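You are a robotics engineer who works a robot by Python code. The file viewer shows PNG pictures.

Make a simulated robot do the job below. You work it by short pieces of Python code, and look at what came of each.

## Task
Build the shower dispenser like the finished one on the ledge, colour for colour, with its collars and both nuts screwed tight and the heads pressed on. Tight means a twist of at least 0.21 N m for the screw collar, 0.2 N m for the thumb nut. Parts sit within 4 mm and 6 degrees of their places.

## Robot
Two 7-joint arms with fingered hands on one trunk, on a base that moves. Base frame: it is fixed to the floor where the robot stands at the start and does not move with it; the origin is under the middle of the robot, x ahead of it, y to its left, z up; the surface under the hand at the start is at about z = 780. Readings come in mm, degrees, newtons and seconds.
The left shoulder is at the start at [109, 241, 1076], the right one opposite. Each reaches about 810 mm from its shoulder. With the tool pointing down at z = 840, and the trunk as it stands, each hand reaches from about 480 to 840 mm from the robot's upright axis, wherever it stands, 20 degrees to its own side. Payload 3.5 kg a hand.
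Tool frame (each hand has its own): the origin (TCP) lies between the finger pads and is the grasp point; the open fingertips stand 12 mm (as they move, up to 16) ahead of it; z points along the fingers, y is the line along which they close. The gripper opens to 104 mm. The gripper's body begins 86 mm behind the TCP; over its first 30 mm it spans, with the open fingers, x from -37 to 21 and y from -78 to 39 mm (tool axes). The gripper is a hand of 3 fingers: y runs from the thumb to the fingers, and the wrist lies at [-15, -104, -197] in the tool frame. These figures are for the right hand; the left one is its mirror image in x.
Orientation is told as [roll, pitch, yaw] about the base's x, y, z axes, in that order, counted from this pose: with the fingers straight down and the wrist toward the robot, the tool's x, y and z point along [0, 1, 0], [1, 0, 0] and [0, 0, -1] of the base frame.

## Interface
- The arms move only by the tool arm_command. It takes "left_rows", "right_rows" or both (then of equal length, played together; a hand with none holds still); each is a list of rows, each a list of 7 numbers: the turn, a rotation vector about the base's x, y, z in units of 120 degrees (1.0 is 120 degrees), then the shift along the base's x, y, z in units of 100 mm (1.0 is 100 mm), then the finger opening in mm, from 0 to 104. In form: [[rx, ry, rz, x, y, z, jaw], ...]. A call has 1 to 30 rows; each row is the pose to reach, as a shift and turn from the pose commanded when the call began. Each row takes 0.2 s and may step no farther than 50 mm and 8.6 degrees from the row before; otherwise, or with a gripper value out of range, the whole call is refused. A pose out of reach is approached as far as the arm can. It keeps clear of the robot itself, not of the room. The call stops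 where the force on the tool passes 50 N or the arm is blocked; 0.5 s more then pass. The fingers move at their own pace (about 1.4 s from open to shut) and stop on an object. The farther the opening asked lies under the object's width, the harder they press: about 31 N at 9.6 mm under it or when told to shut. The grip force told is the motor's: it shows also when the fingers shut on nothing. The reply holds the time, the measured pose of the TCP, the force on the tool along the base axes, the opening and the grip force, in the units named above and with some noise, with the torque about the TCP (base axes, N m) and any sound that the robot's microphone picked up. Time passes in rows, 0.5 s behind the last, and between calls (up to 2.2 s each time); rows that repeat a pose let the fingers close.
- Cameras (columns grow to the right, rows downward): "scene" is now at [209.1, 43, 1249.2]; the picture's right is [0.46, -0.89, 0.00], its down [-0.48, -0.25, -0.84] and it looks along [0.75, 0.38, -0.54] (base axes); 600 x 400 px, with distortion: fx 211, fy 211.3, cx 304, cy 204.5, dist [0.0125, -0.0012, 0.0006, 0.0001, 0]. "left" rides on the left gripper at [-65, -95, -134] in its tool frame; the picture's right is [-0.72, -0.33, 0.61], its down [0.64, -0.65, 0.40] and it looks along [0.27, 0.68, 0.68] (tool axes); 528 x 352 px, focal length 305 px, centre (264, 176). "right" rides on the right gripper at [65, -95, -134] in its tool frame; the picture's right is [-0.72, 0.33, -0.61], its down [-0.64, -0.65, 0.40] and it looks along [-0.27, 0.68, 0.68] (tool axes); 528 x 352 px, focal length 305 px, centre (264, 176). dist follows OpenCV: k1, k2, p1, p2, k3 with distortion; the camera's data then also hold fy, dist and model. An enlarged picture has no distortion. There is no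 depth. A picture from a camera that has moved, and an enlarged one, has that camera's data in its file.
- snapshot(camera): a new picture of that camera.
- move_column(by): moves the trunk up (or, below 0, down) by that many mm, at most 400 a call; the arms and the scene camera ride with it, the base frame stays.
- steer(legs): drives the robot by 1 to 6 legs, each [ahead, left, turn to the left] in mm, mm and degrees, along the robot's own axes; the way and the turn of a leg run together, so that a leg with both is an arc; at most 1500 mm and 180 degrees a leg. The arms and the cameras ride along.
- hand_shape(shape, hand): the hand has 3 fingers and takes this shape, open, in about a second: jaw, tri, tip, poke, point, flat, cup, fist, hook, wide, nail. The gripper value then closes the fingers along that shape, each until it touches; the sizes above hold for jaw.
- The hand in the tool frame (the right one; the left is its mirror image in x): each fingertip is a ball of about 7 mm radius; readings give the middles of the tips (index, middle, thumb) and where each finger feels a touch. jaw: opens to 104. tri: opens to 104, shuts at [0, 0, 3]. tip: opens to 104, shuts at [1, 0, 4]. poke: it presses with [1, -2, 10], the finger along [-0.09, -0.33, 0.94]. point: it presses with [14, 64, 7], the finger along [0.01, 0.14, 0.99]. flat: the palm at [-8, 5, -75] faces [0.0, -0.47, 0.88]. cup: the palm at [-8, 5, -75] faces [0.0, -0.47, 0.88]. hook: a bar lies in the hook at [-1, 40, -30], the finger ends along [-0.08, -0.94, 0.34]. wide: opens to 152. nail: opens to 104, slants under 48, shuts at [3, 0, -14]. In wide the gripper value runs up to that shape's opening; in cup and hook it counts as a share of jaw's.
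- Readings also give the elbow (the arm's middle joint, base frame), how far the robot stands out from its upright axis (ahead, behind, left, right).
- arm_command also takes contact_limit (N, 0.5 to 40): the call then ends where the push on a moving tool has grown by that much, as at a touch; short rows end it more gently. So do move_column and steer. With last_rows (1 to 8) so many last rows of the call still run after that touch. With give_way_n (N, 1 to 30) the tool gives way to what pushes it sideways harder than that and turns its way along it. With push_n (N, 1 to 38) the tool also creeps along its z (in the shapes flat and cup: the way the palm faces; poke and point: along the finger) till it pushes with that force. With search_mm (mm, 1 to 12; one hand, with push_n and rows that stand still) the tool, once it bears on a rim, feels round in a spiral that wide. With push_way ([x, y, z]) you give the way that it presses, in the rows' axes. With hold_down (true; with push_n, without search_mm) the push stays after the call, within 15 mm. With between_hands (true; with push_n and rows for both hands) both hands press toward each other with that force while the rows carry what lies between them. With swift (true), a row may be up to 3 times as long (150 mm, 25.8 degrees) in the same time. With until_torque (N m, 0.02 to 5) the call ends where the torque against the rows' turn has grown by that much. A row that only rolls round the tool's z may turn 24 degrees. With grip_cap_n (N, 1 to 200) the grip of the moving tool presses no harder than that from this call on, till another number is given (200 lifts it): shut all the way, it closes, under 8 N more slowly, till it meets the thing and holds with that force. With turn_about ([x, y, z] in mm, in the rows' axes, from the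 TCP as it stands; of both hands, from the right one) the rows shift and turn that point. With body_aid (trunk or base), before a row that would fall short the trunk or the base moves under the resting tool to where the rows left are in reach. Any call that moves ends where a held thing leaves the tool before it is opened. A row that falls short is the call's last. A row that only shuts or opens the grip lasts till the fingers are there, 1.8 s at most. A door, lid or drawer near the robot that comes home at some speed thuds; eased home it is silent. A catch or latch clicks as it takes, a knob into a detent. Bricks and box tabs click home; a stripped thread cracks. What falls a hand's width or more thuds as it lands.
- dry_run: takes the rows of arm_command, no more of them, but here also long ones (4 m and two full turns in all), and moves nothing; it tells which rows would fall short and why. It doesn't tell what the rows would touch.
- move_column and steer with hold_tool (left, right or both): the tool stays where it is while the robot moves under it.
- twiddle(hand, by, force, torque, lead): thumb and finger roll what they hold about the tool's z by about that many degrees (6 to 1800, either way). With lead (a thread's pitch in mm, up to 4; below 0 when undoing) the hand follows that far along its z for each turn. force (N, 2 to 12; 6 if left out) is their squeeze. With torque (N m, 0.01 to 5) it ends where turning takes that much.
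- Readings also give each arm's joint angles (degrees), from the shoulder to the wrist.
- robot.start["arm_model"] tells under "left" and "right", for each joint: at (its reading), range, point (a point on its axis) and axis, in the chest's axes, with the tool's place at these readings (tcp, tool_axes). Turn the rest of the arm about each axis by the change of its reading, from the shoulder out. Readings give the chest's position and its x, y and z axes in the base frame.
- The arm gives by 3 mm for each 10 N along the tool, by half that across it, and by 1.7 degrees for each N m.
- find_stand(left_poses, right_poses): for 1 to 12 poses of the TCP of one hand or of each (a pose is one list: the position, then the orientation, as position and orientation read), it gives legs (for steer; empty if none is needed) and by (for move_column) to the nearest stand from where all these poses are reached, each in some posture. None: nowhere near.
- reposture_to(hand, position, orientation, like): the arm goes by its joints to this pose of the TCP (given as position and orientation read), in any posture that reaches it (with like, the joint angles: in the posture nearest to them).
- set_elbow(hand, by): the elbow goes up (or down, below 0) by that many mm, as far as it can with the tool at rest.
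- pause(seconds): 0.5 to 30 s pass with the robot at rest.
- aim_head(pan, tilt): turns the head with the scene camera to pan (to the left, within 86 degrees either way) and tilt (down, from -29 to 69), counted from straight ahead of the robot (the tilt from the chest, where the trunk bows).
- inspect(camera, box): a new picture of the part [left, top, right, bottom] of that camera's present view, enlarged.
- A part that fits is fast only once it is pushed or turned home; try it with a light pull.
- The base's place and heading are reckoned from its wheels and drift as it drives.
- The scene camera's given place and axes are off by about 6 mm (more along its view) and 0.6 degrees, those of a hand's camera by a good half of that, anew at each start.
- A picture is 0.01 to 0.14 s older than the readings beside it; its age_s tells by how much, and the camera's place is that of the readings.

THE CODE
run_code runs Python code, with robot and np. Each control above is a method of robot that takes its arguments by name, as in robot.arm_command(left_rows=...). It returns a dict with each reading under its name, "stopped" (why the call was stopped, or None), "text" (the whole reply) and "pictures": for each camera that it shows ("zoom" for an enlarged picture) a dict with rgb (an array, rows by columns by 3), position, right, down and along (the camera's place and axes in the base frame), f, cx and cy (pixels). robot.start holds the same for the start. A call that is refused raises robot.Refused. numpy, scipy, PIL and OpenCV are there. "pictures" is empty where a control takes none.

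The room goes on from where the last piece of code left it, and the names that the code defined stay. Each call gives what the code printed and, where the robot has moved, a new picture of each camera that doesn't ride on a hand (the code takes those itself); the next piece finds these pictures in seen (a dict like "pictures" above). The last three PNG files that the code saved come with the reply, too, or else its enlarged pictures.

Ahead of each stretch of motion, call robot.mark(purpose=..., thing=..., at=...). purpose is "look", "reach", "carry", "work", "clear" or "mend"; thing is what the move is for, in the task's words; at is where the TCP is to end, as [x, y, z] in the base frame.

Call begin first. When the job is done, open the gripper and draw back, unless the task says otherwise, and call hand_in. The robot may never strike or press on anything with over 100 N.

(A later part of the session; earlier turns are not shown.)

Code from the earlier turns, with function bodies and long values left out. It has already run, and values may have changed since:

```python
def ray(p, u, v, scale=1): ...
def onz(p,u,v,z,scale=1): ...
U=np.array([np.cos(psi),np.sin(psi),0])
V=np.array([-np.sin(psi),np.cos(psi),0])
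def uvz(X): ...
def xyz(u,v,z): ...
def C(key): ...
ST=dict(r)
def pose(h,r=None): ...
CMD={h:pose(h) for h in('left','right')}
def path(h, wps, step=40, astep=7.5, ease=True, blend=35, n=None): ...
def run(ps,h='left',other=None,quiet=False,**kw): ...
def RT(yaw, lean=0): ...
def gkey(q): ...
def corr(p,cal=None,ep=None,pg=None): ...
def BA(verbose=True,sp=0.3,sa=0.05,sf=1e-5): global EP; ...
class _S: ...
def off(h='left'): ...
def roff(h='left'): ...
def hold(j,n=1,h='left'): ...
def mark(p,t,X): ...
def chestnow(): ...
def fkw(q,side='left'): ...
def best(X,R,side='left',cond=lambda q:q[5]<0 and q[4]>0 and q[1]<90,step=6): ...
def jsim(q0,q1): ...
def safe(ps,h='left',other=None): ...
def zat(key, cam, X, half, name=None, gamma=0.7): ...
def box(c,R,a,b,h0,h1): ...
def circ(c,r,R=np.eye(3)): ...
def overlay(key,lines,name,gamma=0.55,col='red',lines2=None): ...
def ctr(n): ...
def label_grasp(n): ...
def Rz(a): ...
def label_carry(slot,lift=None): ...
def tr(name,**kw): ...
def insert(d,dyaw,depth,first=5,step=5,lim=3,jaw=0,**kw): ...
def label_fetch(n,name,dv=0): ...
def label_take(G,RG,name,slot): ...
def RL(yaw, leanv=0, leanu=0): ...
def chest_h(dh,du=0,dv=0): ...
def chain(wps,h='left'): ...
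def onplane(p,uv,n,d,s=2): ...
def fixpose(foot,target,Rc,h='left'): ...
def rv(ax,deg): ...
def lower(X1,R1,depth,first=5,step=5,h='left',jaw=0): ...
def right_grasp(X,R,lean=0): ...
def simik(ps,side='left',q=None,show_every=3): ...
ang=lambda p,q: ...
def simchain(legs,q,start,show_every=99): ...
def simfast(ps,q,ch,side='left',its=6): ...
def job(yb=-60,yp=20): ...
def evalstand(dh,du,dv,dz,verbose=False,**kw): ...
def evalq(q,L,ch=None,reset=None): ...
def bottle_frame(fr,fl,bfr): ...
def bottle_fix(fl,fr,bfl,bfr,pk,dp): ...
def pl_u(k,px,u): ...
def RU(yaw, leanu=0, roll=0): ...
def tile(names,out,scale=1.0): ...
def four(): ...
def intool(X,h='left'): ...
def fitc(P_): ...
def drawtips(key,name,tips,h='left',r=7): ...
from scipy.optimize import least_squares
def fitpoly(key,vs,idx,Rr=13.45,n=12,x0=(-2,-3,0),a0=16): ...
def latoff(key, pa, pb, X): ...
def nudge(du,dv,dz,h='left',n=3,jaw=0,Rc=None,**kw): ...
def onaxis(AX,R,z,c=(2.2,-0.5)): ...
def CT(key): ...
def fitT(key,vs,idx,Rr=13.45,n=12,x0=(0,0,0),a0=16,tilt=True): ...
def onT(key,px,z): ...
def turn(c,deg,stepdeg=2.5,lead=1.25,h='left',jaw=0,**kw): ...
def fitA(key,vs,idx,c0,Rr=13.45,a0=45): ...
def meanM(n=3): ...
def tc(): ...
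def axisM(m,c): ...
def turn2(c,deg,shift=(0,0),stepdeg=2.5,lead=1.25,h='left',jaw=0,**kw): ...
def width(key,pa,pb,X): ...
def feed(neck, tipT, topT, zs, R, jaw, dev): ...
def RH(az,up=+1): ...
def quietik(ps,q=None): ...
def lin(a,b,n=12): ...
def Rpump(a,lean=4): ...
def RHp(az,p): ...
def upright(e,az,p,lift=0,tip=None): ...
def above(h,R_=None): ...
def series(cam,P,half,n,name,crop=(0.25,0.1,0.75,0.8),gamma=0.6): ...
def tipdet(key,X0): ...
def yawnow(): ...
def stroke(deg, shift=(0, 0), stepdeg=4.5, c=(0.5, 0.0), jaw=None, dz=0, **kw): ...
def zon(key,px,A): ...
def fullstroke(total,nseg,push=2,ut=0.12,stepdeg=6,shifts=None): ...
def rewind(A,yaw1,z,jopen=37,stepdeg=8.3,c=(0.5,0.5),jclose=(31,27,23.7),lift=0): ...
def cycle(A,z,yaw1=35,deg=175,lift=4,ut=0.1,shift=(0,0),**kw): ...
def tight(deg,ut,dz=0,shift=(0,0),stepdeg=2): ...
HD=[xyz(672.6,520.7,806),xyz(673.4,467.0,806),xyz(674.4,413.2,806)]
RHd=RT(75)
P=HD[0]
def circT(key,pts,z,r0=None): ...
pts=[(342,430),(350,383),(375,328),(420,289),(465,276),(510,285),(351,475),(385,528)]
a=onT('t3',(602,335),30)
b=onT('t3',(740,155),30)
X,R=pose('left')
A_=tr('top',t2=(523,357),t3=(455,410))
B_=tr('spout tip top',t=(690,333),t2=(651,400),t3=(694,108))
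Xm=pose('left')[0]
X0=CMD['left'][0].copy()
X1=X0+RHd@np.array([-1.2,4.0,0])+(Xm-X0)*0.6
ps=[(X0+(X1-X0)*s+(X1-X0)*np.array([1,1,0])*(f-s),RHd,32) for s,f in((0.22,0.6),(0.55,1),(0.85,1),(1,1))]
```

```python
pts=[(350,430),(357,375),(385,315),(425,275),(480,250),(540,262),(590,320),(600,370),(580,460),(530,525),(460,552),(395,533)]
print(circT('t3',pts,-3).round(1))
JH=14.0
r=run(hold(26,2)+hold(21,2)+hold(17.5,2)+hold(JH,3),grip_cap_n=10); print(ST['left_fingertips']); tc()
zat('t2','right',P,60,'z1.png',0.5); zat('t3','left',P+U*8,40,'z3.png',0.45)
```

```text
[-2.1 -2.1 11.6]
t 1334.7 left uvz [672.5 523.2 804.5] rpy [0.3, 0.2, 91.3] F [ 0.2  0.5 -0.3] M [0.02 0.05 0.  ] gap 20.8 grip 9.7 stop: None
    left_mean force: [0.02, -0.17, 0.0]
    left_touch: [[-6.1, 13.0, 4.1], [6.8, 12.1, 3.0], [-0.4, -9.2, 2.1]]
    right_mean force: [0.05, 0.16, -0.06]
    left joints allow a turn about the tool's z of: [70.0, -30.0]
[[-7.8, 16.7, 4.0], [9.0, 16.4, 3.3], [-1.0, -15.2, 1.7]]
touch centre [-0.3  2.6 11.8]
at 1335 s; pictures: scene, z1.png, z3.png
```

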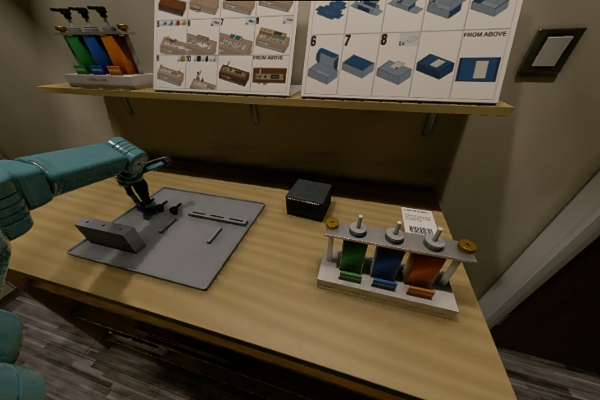

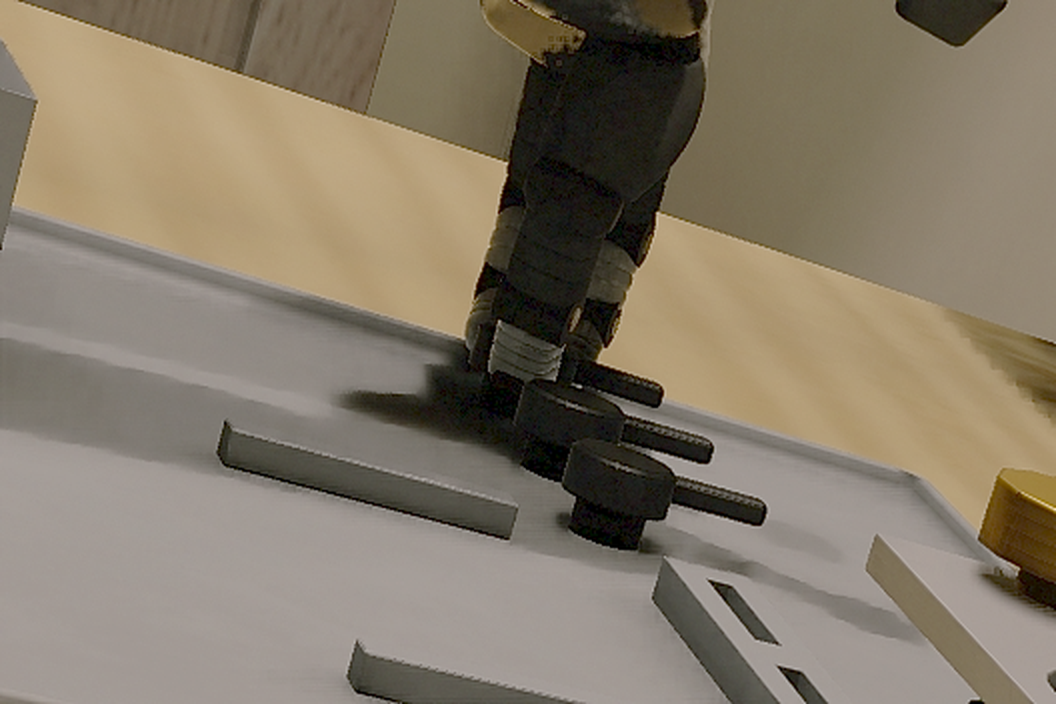

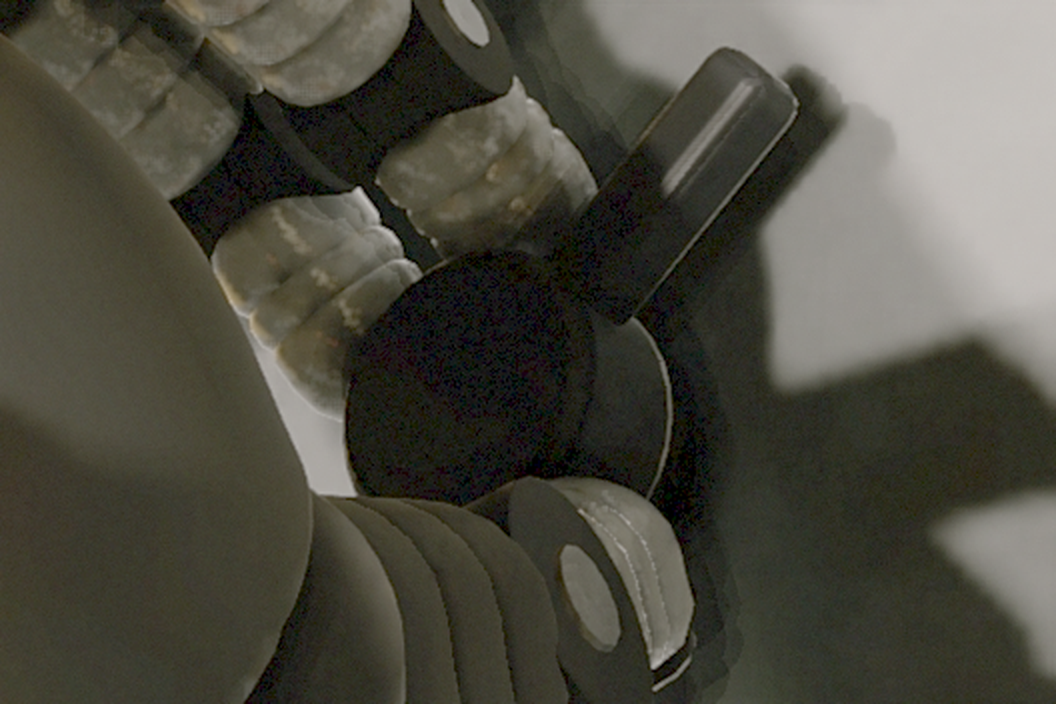

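```python
SG=xyz(599.9,-152.7,959.2); SB=xyz(600.6,-220.8,959.2)
RPl=RT(-105); cH=(-0.6,1.2)
Xe=onaxis(SG,RPl,985,cH)
mark('carry','head',onaxis(SG,RPl,969,cH))
X0=CMD['left'][0].copy()
r=run(safe([(X0+[0,0,dz],RHd,JH) for dz in (3,9,18,30)]),quiet=True)
assert not r['stopped'] and r['left_gripper_force']>4
ps=path('left',[(X0+[0,-10,85],RT(70),JH),(xyz(640,290,985),RT(5),JH),(xyz(612,40,1015),RT(-62),JH),(Xe+[0,0,24],RT(-103),JH),(Xe,RPl,JH)],step=40,astep=8.2,blend=28); print(len(ps)); simik(ps,show_every=7)
r=run(safe(ps)); print(ST['left_fingertips'])
P=SG+[0,0,12]
zat('t','scene',P,35,'z1.png',0.45); zat('t2','right',P,35,'z2.png',0.45); zat('t3','left',P+[0,0,5]-U*8,40,'z3.png',0.45)
```

```text
25
0 [ 121.   83. -110.   58.   60.  -72.   70.] elbow [ 361.  346. 1061.] wrist [ 630.  424. 1048.] err 0
7 [137.  97. -97. 100.  68. -84.  36.] elbow [ 294.  371. 1046.] wrist [ 546.  323. 1157.] err 0
14 [139.  86. -96. 110.  98. -78.   6.] elbow [ 338.  356. 1077.] wrist [ 546.  214. 1200.] err 0
21 [129.  50. -92.  96. 124. -71. -30.] elbow [ 470.  233. 1136.] wrist [ 621.    9. 1208.] err 0
24 [123.  39. -91.  88. 127. -72. -42.] elbow [ 499.  179. 1127.] wrist [ 642.  -55. 1182.] err 0
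t 1342.3 left uvz [ 601.  -150.1  984.5] rpy [0.0, 0.0, -88.8] F [ 1.  -0.1  0.1] M [0.02 0.03 0.02] gap 20.8 grip 9.7 stop: None
    left_touch: [[-5.9, 12.7, 4.4], [7.1, 13.0, 2.5], [-0.2, -8.8, 1.4]]
    left joints allow a turn about the tool's z of: [70.0, -230.0]
[[-7.8, 16.7, 4.0], [9.0, 16.4, 3.3], [-1.0, -15.2, 1.7]]
at 1344 s; pictures: scene, z1.png, z2.png, z3.png
```

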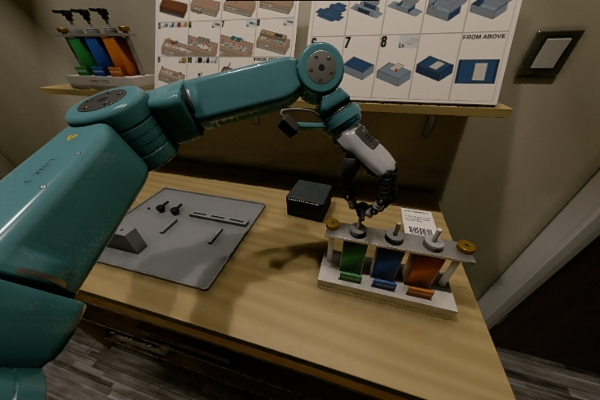

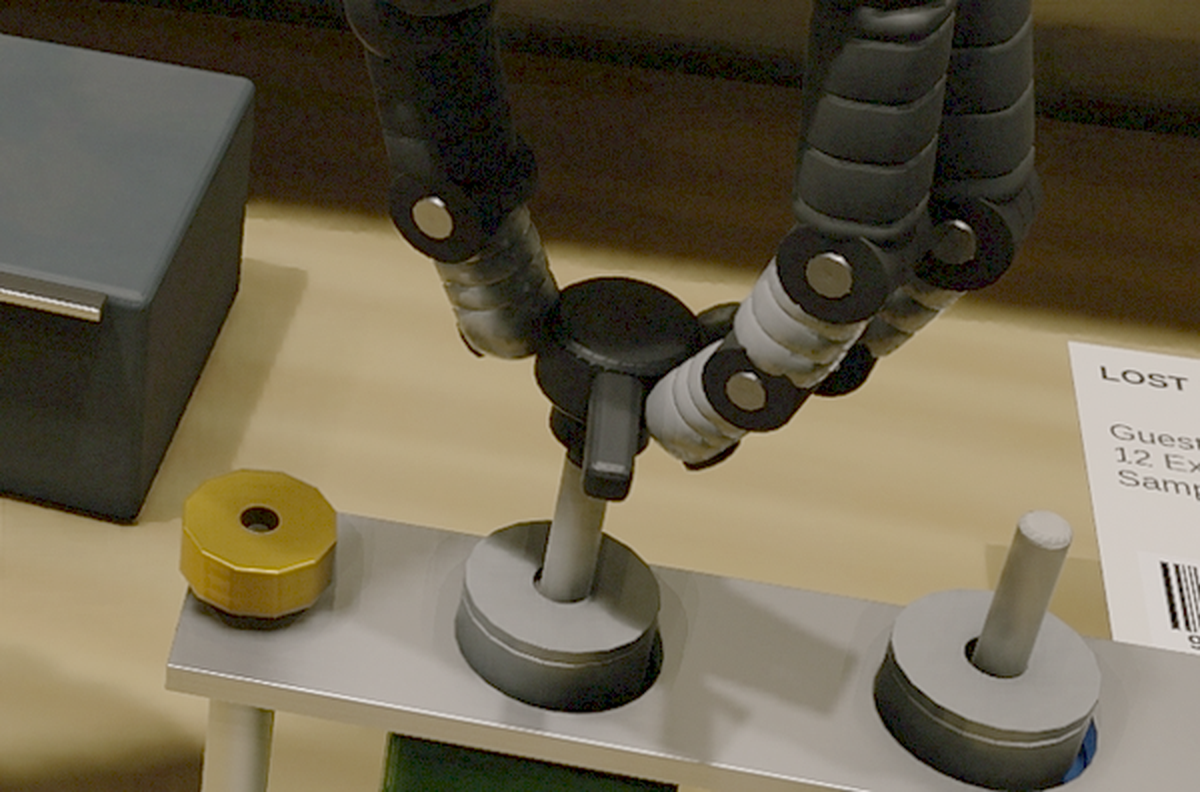

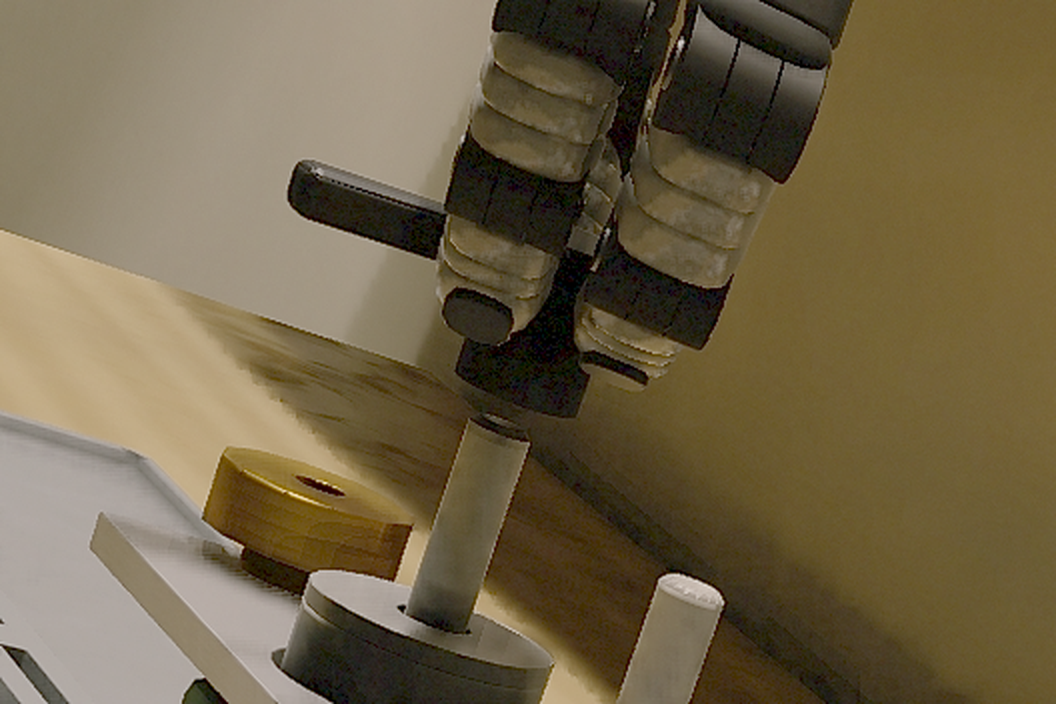

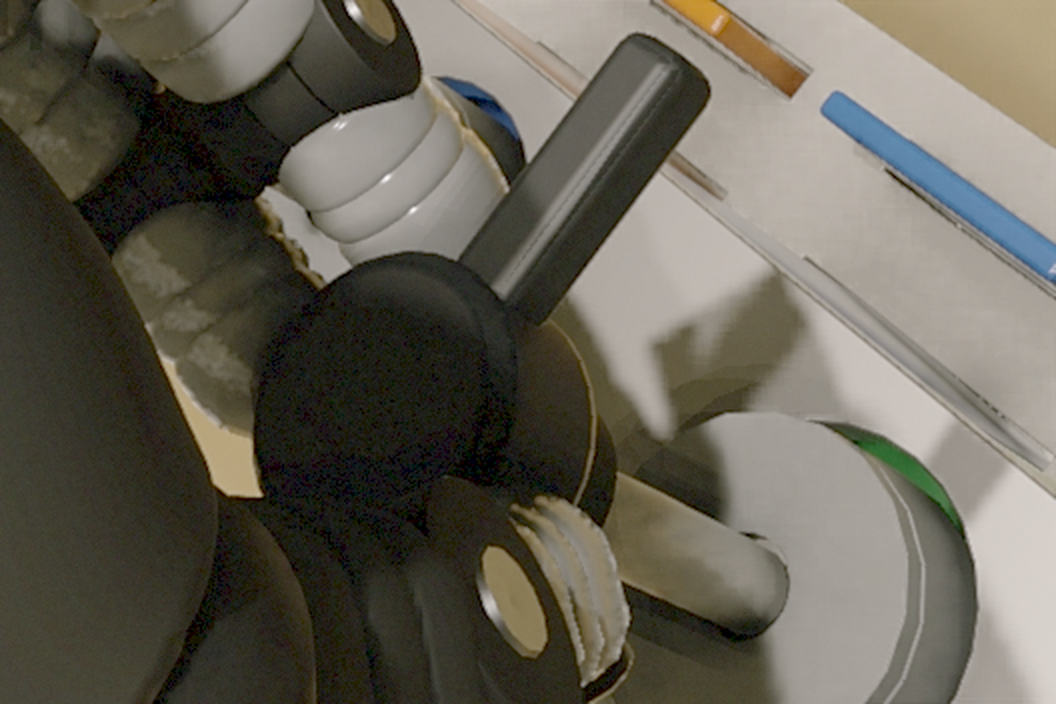

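```python
Xs=tr('skirt bottom',t=(599.5,428),t2=(516,392.5))
St_=tr('stem base',t=(566,585),t2=(438,620))
o,d=ray(C('t2'),500,428,2); print('stem top z',zon('t2',(500,428),St_))
a1,n1=latoff('t2',(516,392.5),(500,428),SG); a2,n2=latoff('t',(599.5,428),(581.5,490),SG)
dd=np.linalg.solve(np.array([n1,n2]),[a1,a2]); print('move u,v',dd.round(2))
zt=Xs[2]+21.8
def az2(key,pa,pb,z):
    a=uvz(onz(C(key),*pa,z,2)); b=uvz(onz(C(key),*pb,z,2)); return np.degrees(np.arctan2(*(b-a)[[1,0]]))%360
print('spout az',az2('t',(617,380),(606,470),zt-2),az2('t3',(462,258),(622,42),zt-2.5),az2('t3',(546,320),(707,103),zt-8),az2('t3',(500,297),(668,62),zt-2))
print('top',uvz(onz(C('t'),623,320,zt,2)))
print('plate edge az',az2('t',(168,665),(800,745),920),az2('t3',(690,160),(1040,455),920))
print(uvz(CMD['left'][0]-pose('left')[0]))
```

```text
skirt bottom [ 599.55 -153.35  965.43] [0.3, 0.3]
stem base [ 599.29 -152.95  931.98] [0.5, 0.5]
stem top z 960.2821932452348
t2 target-part = 0.48 along [-0.93  0.37  0.  ]
t target-part = 0.88 along [0.05 1.   0.  ]
move u,v [-0.16  0.89]
spout az 179.2696373677206 182.42298306030185 182.51527652072576 183.72412056791458
top [ 598.66 -153.6   987.23]
plate edge az 275.060341035338 89.7587135739881
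[-0.23 -1.57  0.5 ]
at 1344 s; pictures: none, as the robot has not moved
```

```python
X0,R0=CMD['left']; print(uvz(X0),uvz(pose('left')[0]))
Xt=X0+1.8*V+np.array([0,0,-3.5])
run(safe(path('left',[(Xt,R0,JH)],n=3,ease=False)),contact_limit=2.5)
print(uvz(CMD['left'][0]),uvz(pose('left')[0]))
Xs=SG+np.array([0,0,6.])
zat('t','scene',Xs,26,'z1.png'); zat('t2','right',Xs,26,'z2.png'); zat('t3','left',Xs,26,'z3.png')
```

```text
[ 600.79 -151.7   985.  ] [ 601.02 -150.12  984.5 ]
t 1346.8 left uvz [ 601.4 -151.4  980.9] rpy [0.1, 0.0, -88.7] F [ 0.8 -0.1  0.1] M [ 0.    0.   -0.02] gap 20.9 grip 10.4 stop: None
    left_touch: [[-5.5, 13.0, 2.6], [6.8, 11.6, 2.9], [0.8, -9.0, 2.5]]
    left joints allow a turn about the tool's z of: [80.0, -230.0]
[ 600.79 -149.9   981.5 ] [ 601.39 -151.37  980.9 ]
at 1348 s; pictures: scene, z1.png, z2.png, z3.png
```

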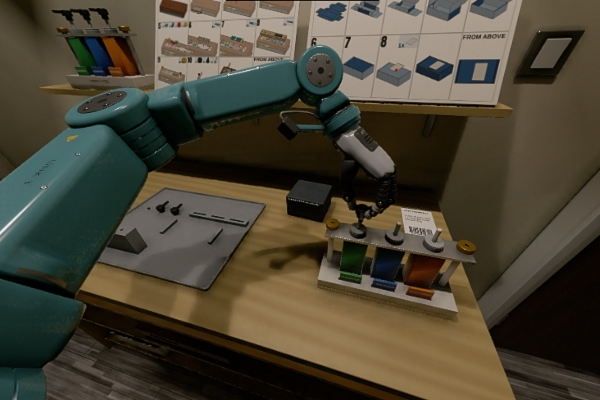

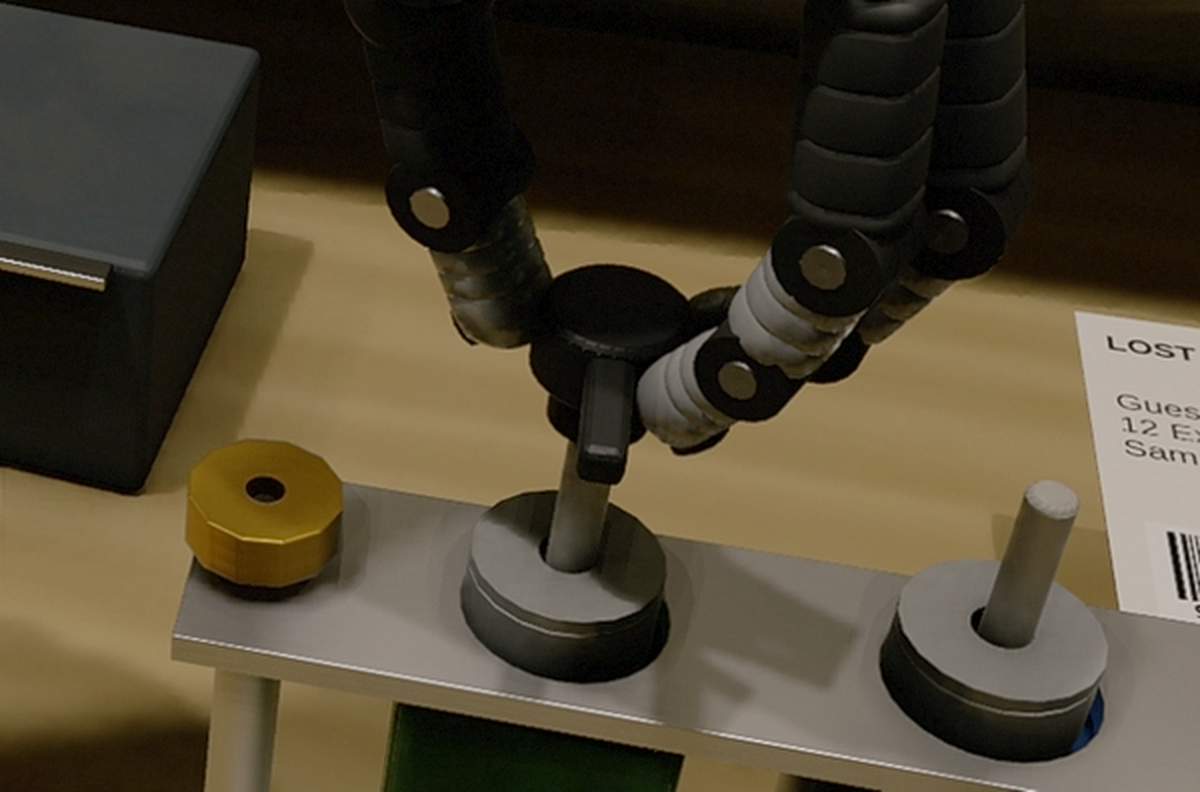

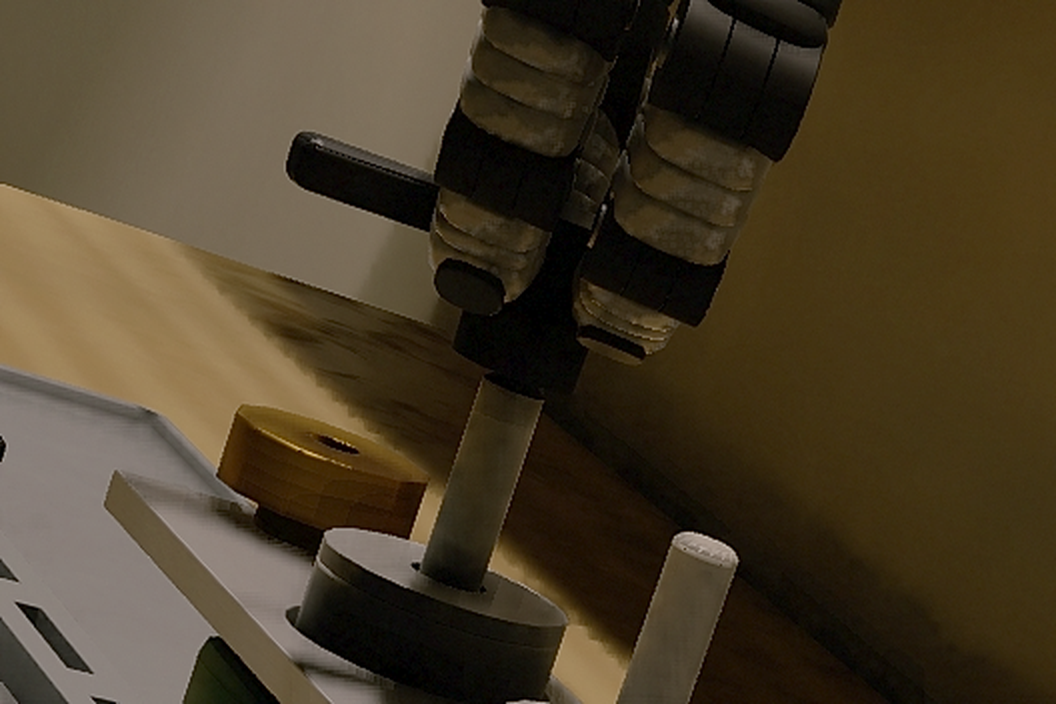

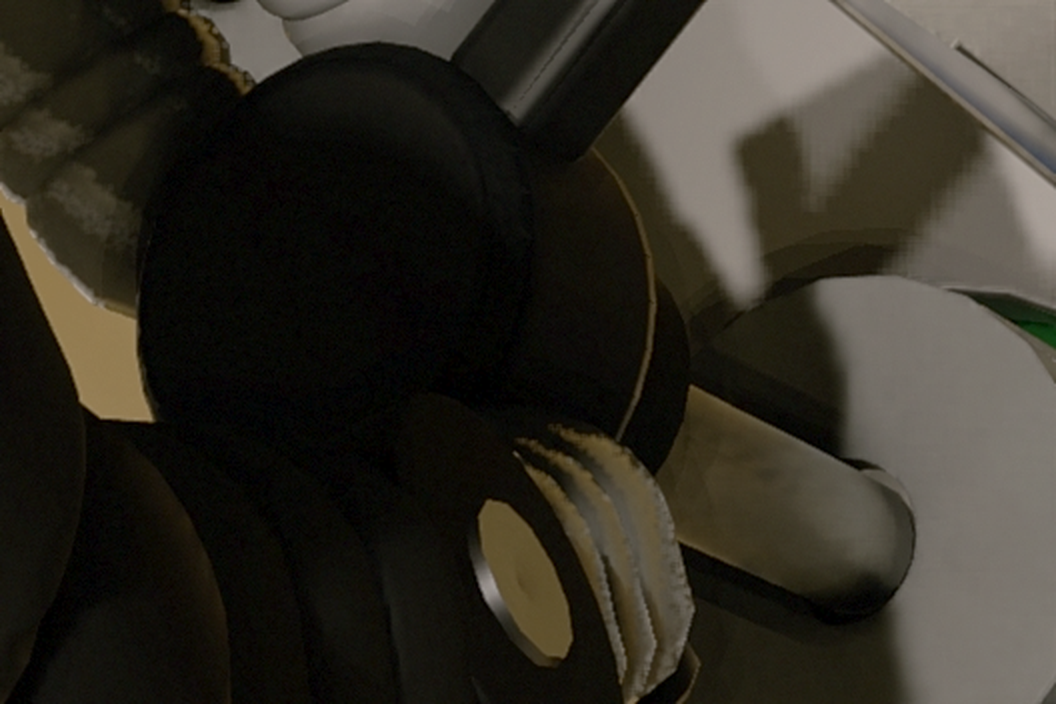

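```python
X0,R0=CMD['left']
mark('work','head',X0+[0,0,-12.5])
Xt=X0+0.2*U+np.array([0,0,-12.5])
ps=[(X0+(Xt-X0)*k/10,R0,JH) for k in range(1,11)]
run(safe(ps),contact_limit=3)
print(uvz(CMD['left'][0]),uvz(pose('left')[0]))
Xs=SG+np.array([0,0,3.])
zat('t','scene',Xs,26,'z1.png',0.55); zat('t2','right',Xs,26,'z2.png',0.55); zat('t3','left',Xs,26,'z3.png',0.55)
```

```text
t 1350.2 left uvz [ 600.2 -151.9  976.8] rpy [0.0, 0.0, -88.7] F [ 0.3  0.2 -0.6] M [-0.   -0.01  0.03] gap 21.8 grip 9.8 stop: stopped in row 7 (left hand): the force on the tool changed by as much as was asked; the commanded pose now lies on the row's line, as far along as the tool got
    left_touch: [[-5.2, 13.1, 2.1], [5.8, 12.5, 2.0], [-1.3, -9.0, 2.1]]
    left joints allow a turn about the tool's z of: [90.0, -230.0]
    stopped in row 7 (left hand): the force on the tool changed by as much as was asked; the commanded pose now lies on the row's line, as far along as the tool got
[ 600.2  -151.86  976.8 ] [ 600.2  -151.86  976.8 ]
at 1352 s; pictures: scene, z1.png, z2.png, z3.png
```

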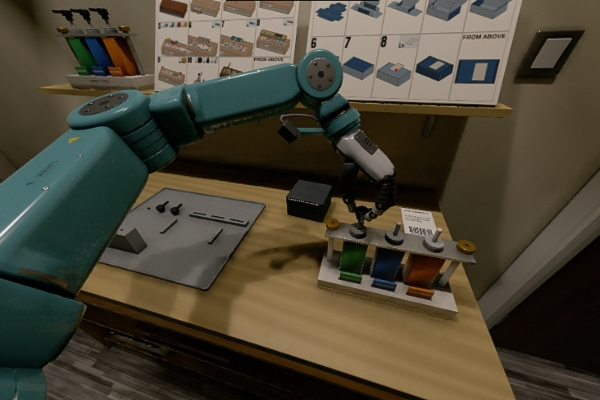

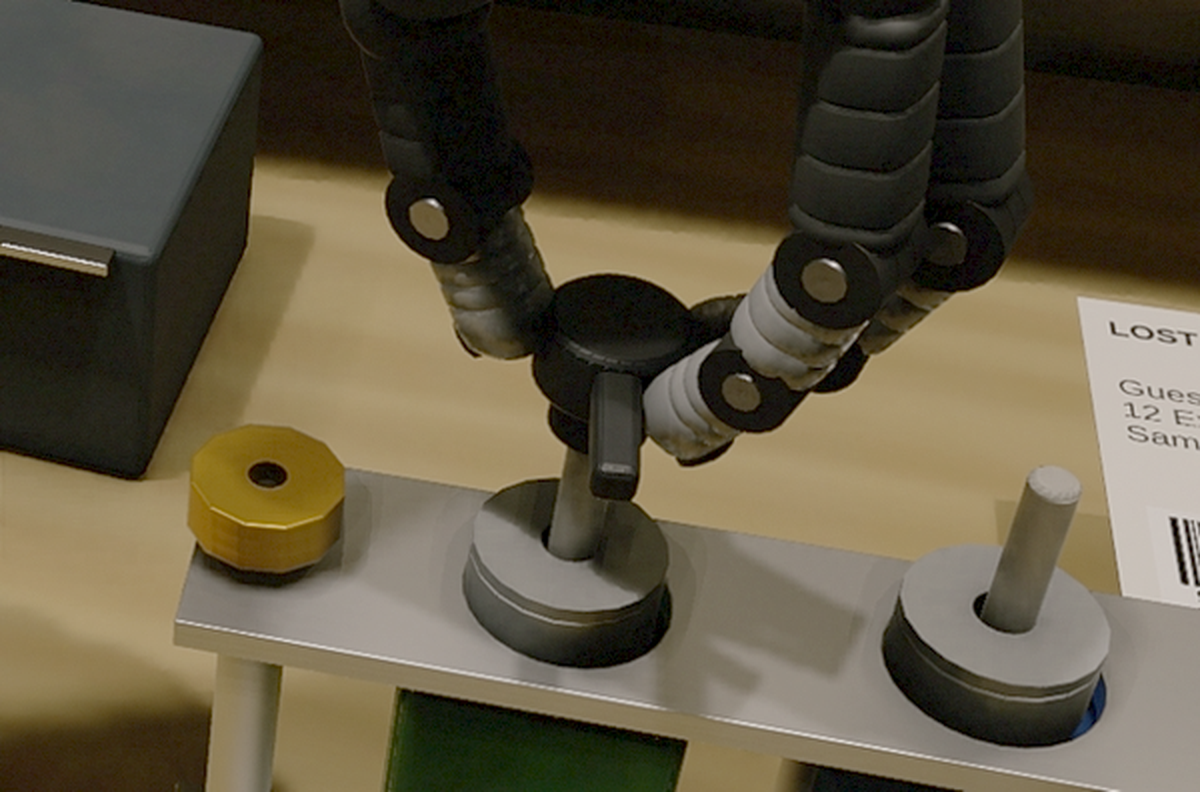

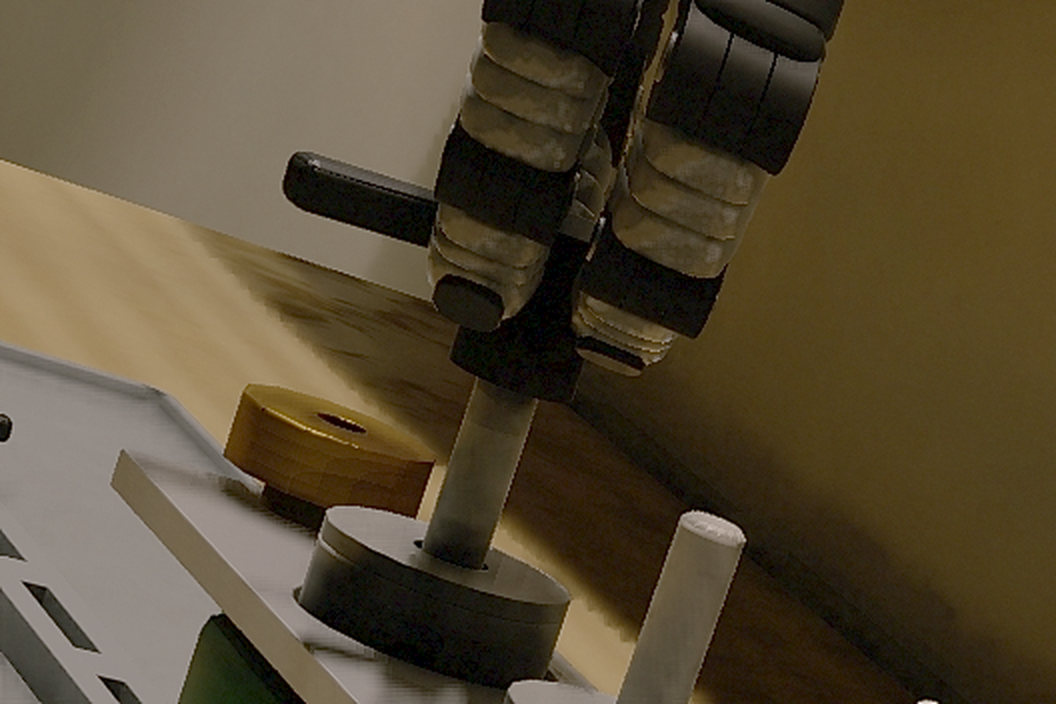

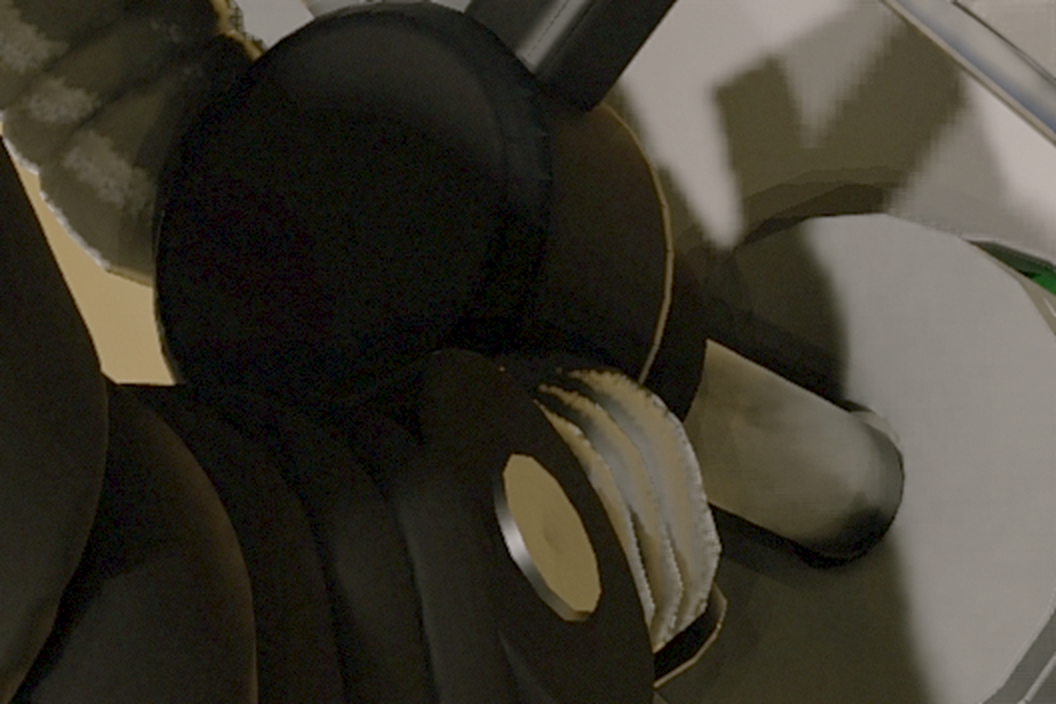

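```python
Xp=SG+np.array([0,0,16.])-18*U
zat('t','scene',Xp,20,'z1.png',0.45); zat('t3','left',Xp,30,'z3.png',0.5)
from PIL import Image
im=Image.open('z1.png'); print(im.size)
im.crop((450,230,780,560)).resize((990,990),Image.LANCZOS).save('z2.png')
```

```text
(1200, 792)
at 1354 s; pictures: z1.png, z3.png, z2.png
```

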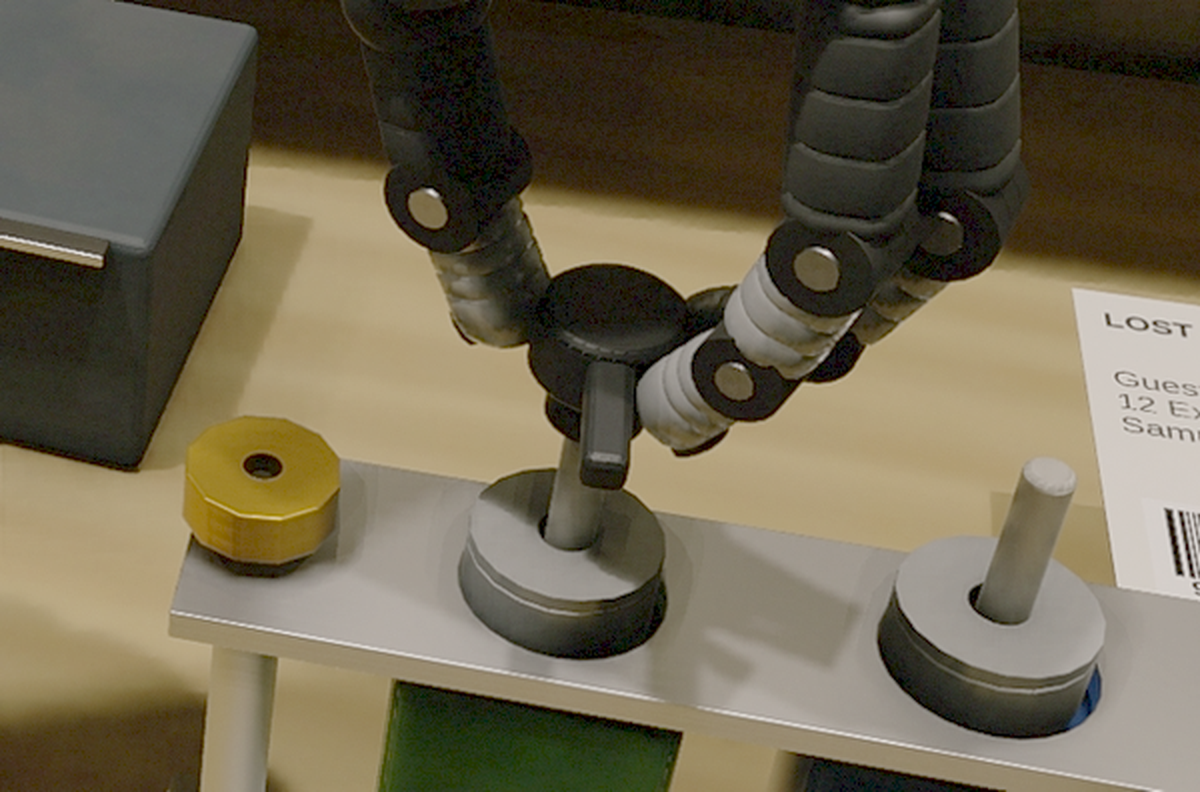

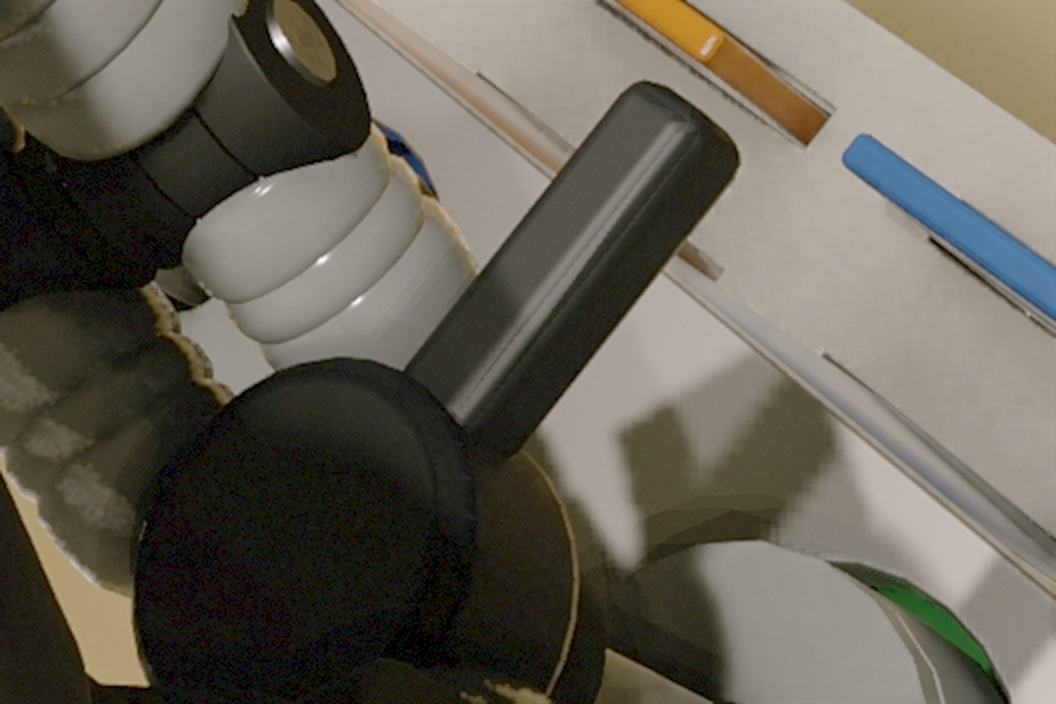

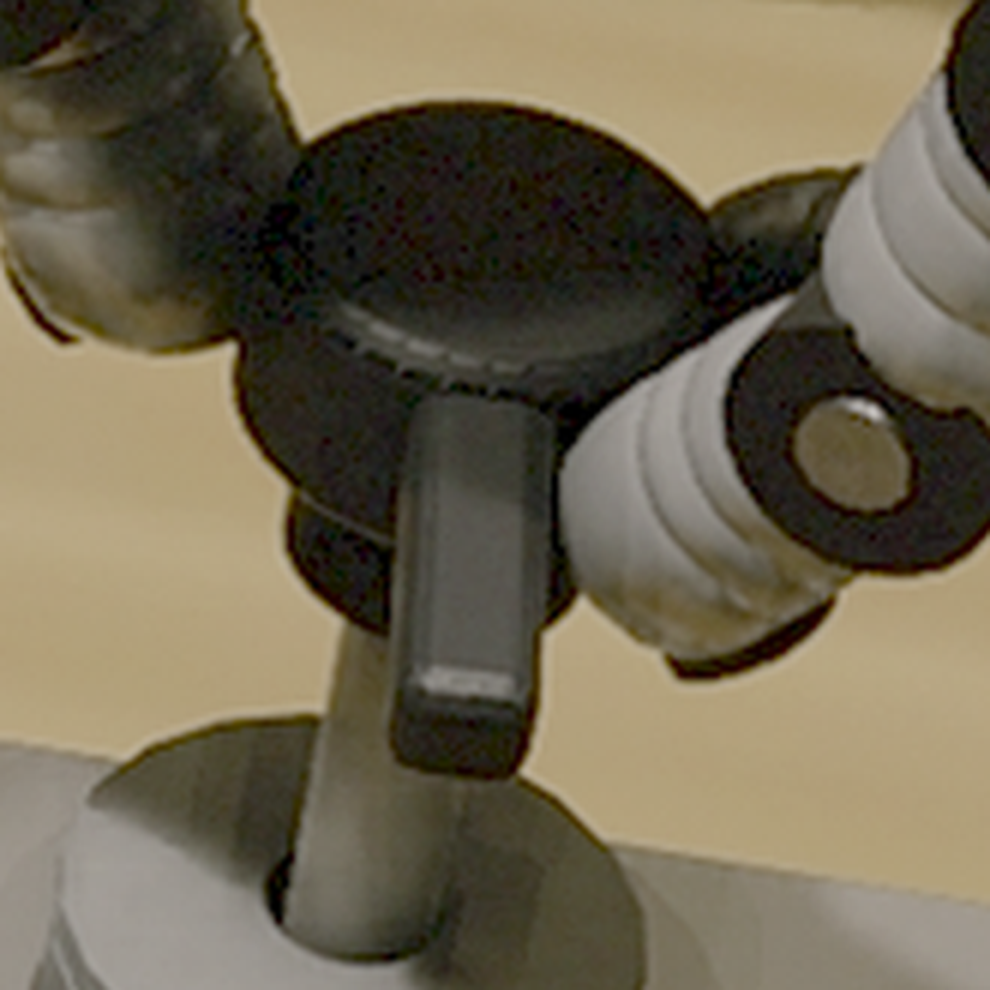

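```python
f=lambda x,y:(450+x/3,230+y/3)
print('scene centre line',az2('t',f(483,400),f(465,685),977))
print('scene left edge',az2('t',f(408,430),f(393,690),974), 'right edge',az2('t',f(556,430),f(537,690),977))
print('hand: upper edge',az2('t3',(408,368),(620,98),977),'dashed',az2('t3',(462,425),(690,135),977),'lower',az2('t3',(528,440),(735,178),971))
print('plate front edge scene',az2('t',(172,614),(1195,790),920))
print('plate edge hand',az2('t3',(680,285),(1050,598),920))
```

```text
scene centre line 181.36211699225132
scene left edge 181.96668174554495 right edge 180.59809836879262
hand: upper edge 180.31441650626246 dashed 180.40165488727158 lower 180.3337076759795
plate front edge scene 271.49326580388583
plate edge hand 90.29711857526894
at 1354 s; pictures: none, as the robot has not moved
```

```python
X0,R0=CMD['left']
r=run(safe(hold(JH,8)),push_n=12,grip_cap_n=20)
print(r['text'])
Xs=SG+np.array([0,0,0.])
zat('t','scene',Xs,26,'z1.png',0.55); zat('t2','right',Xs,26,'z2.png',0.55); zat('t3','left',Xs,26,'z3.png',0.55)
```

```text
t 1358.5 left uvz [ 600.2 -151.   972.1] rpy [0.2, -0.4, -88.7] F [ 0.8  0.9 12.9] M [-0.    0.02  0.02] gap 19.2 grip 16.3 stop: None
    left_mean force: [-0.26, 0.84, 9.12]
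    left_touch: [[-5.2, 12.5, 4.7], [6.6, 13.2, 3.3], [0.3, -7.9, 2.8]]
    right_mean force: [0.1, -0.05, -0.06]
    left joints allow a turn about the tool's z of: [110.0, -230.0]
time: 1358.5
left_position: [618.5, 23.5, 972.1]
left_orientation: [0.2, -0.4, -88.7]
left_force: [0.5, 1.1, 12.9]
left_mean force: [-0.26, 0.84, 9.12]
left_moment: [-0.01, 0.02, 0.02]
left_finger_gap: 19.2
left_gripper_force: 16.3
left_shape: tri
left_fingertips: [[-7.8, 17.4, 4.3], [10.8, 15.5, 2.6], [-0.5, -14.1, 2.0]]
left_touch: [[-5.2, 12.5, 4.7], [6.6, 13.2, 3.3], [0.3, -7.9, 2.8]]
left_joint angles: [119.9, 40.0, -90.0, 89.4, 125.4, -70.7, -42.7]
left_elbow: [429.6, 315.1, 1120.1]
right_position: [667.4, -396.9, 976.8]
right_orientation: [22.7, -32.9, 55.3]
right_force: [-0.5, 0.4, -0.3]
right_mean force: [0.1, -0.05, -0.06]
right_moment: [0.0, -0.01, 0.0]
right_finger_gap: 95.3
right_gripper_force: 0.0
right_shape: jaw
right_fingertips: [[6.2, 58.0, 3.4], [-11.1, 59.5, 3.6], [-0.5, -58.9, 2.4]]
right_joint angles: [77.4, 62.3, -43.8, 73.5, 138.5, -75.3, -48.3]
right_elbow: [363.6, -594.6, 999.6]
left joints allow a turn about the tool's z of: [110.0, -230.0]
trunk travel left (down, up): [-157.0, 597.0]
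robot x, y, heading: [83.8, -108.1, 1.9]
stands out: [629.0, 240.0, 477.0, 577.0]
chest position: [181.4, -105.8, 1062.4]
chest axes: [[0.9626, 0.0329, -0.2691], [-0.0342, 0.9994, 0.0], [0.2689, 0.0092, 0.9631]]
head pan, tilt: [29.9, 36.9]
at 1360 s; pictures: scene, z1.png, z2.png, z3.png
```

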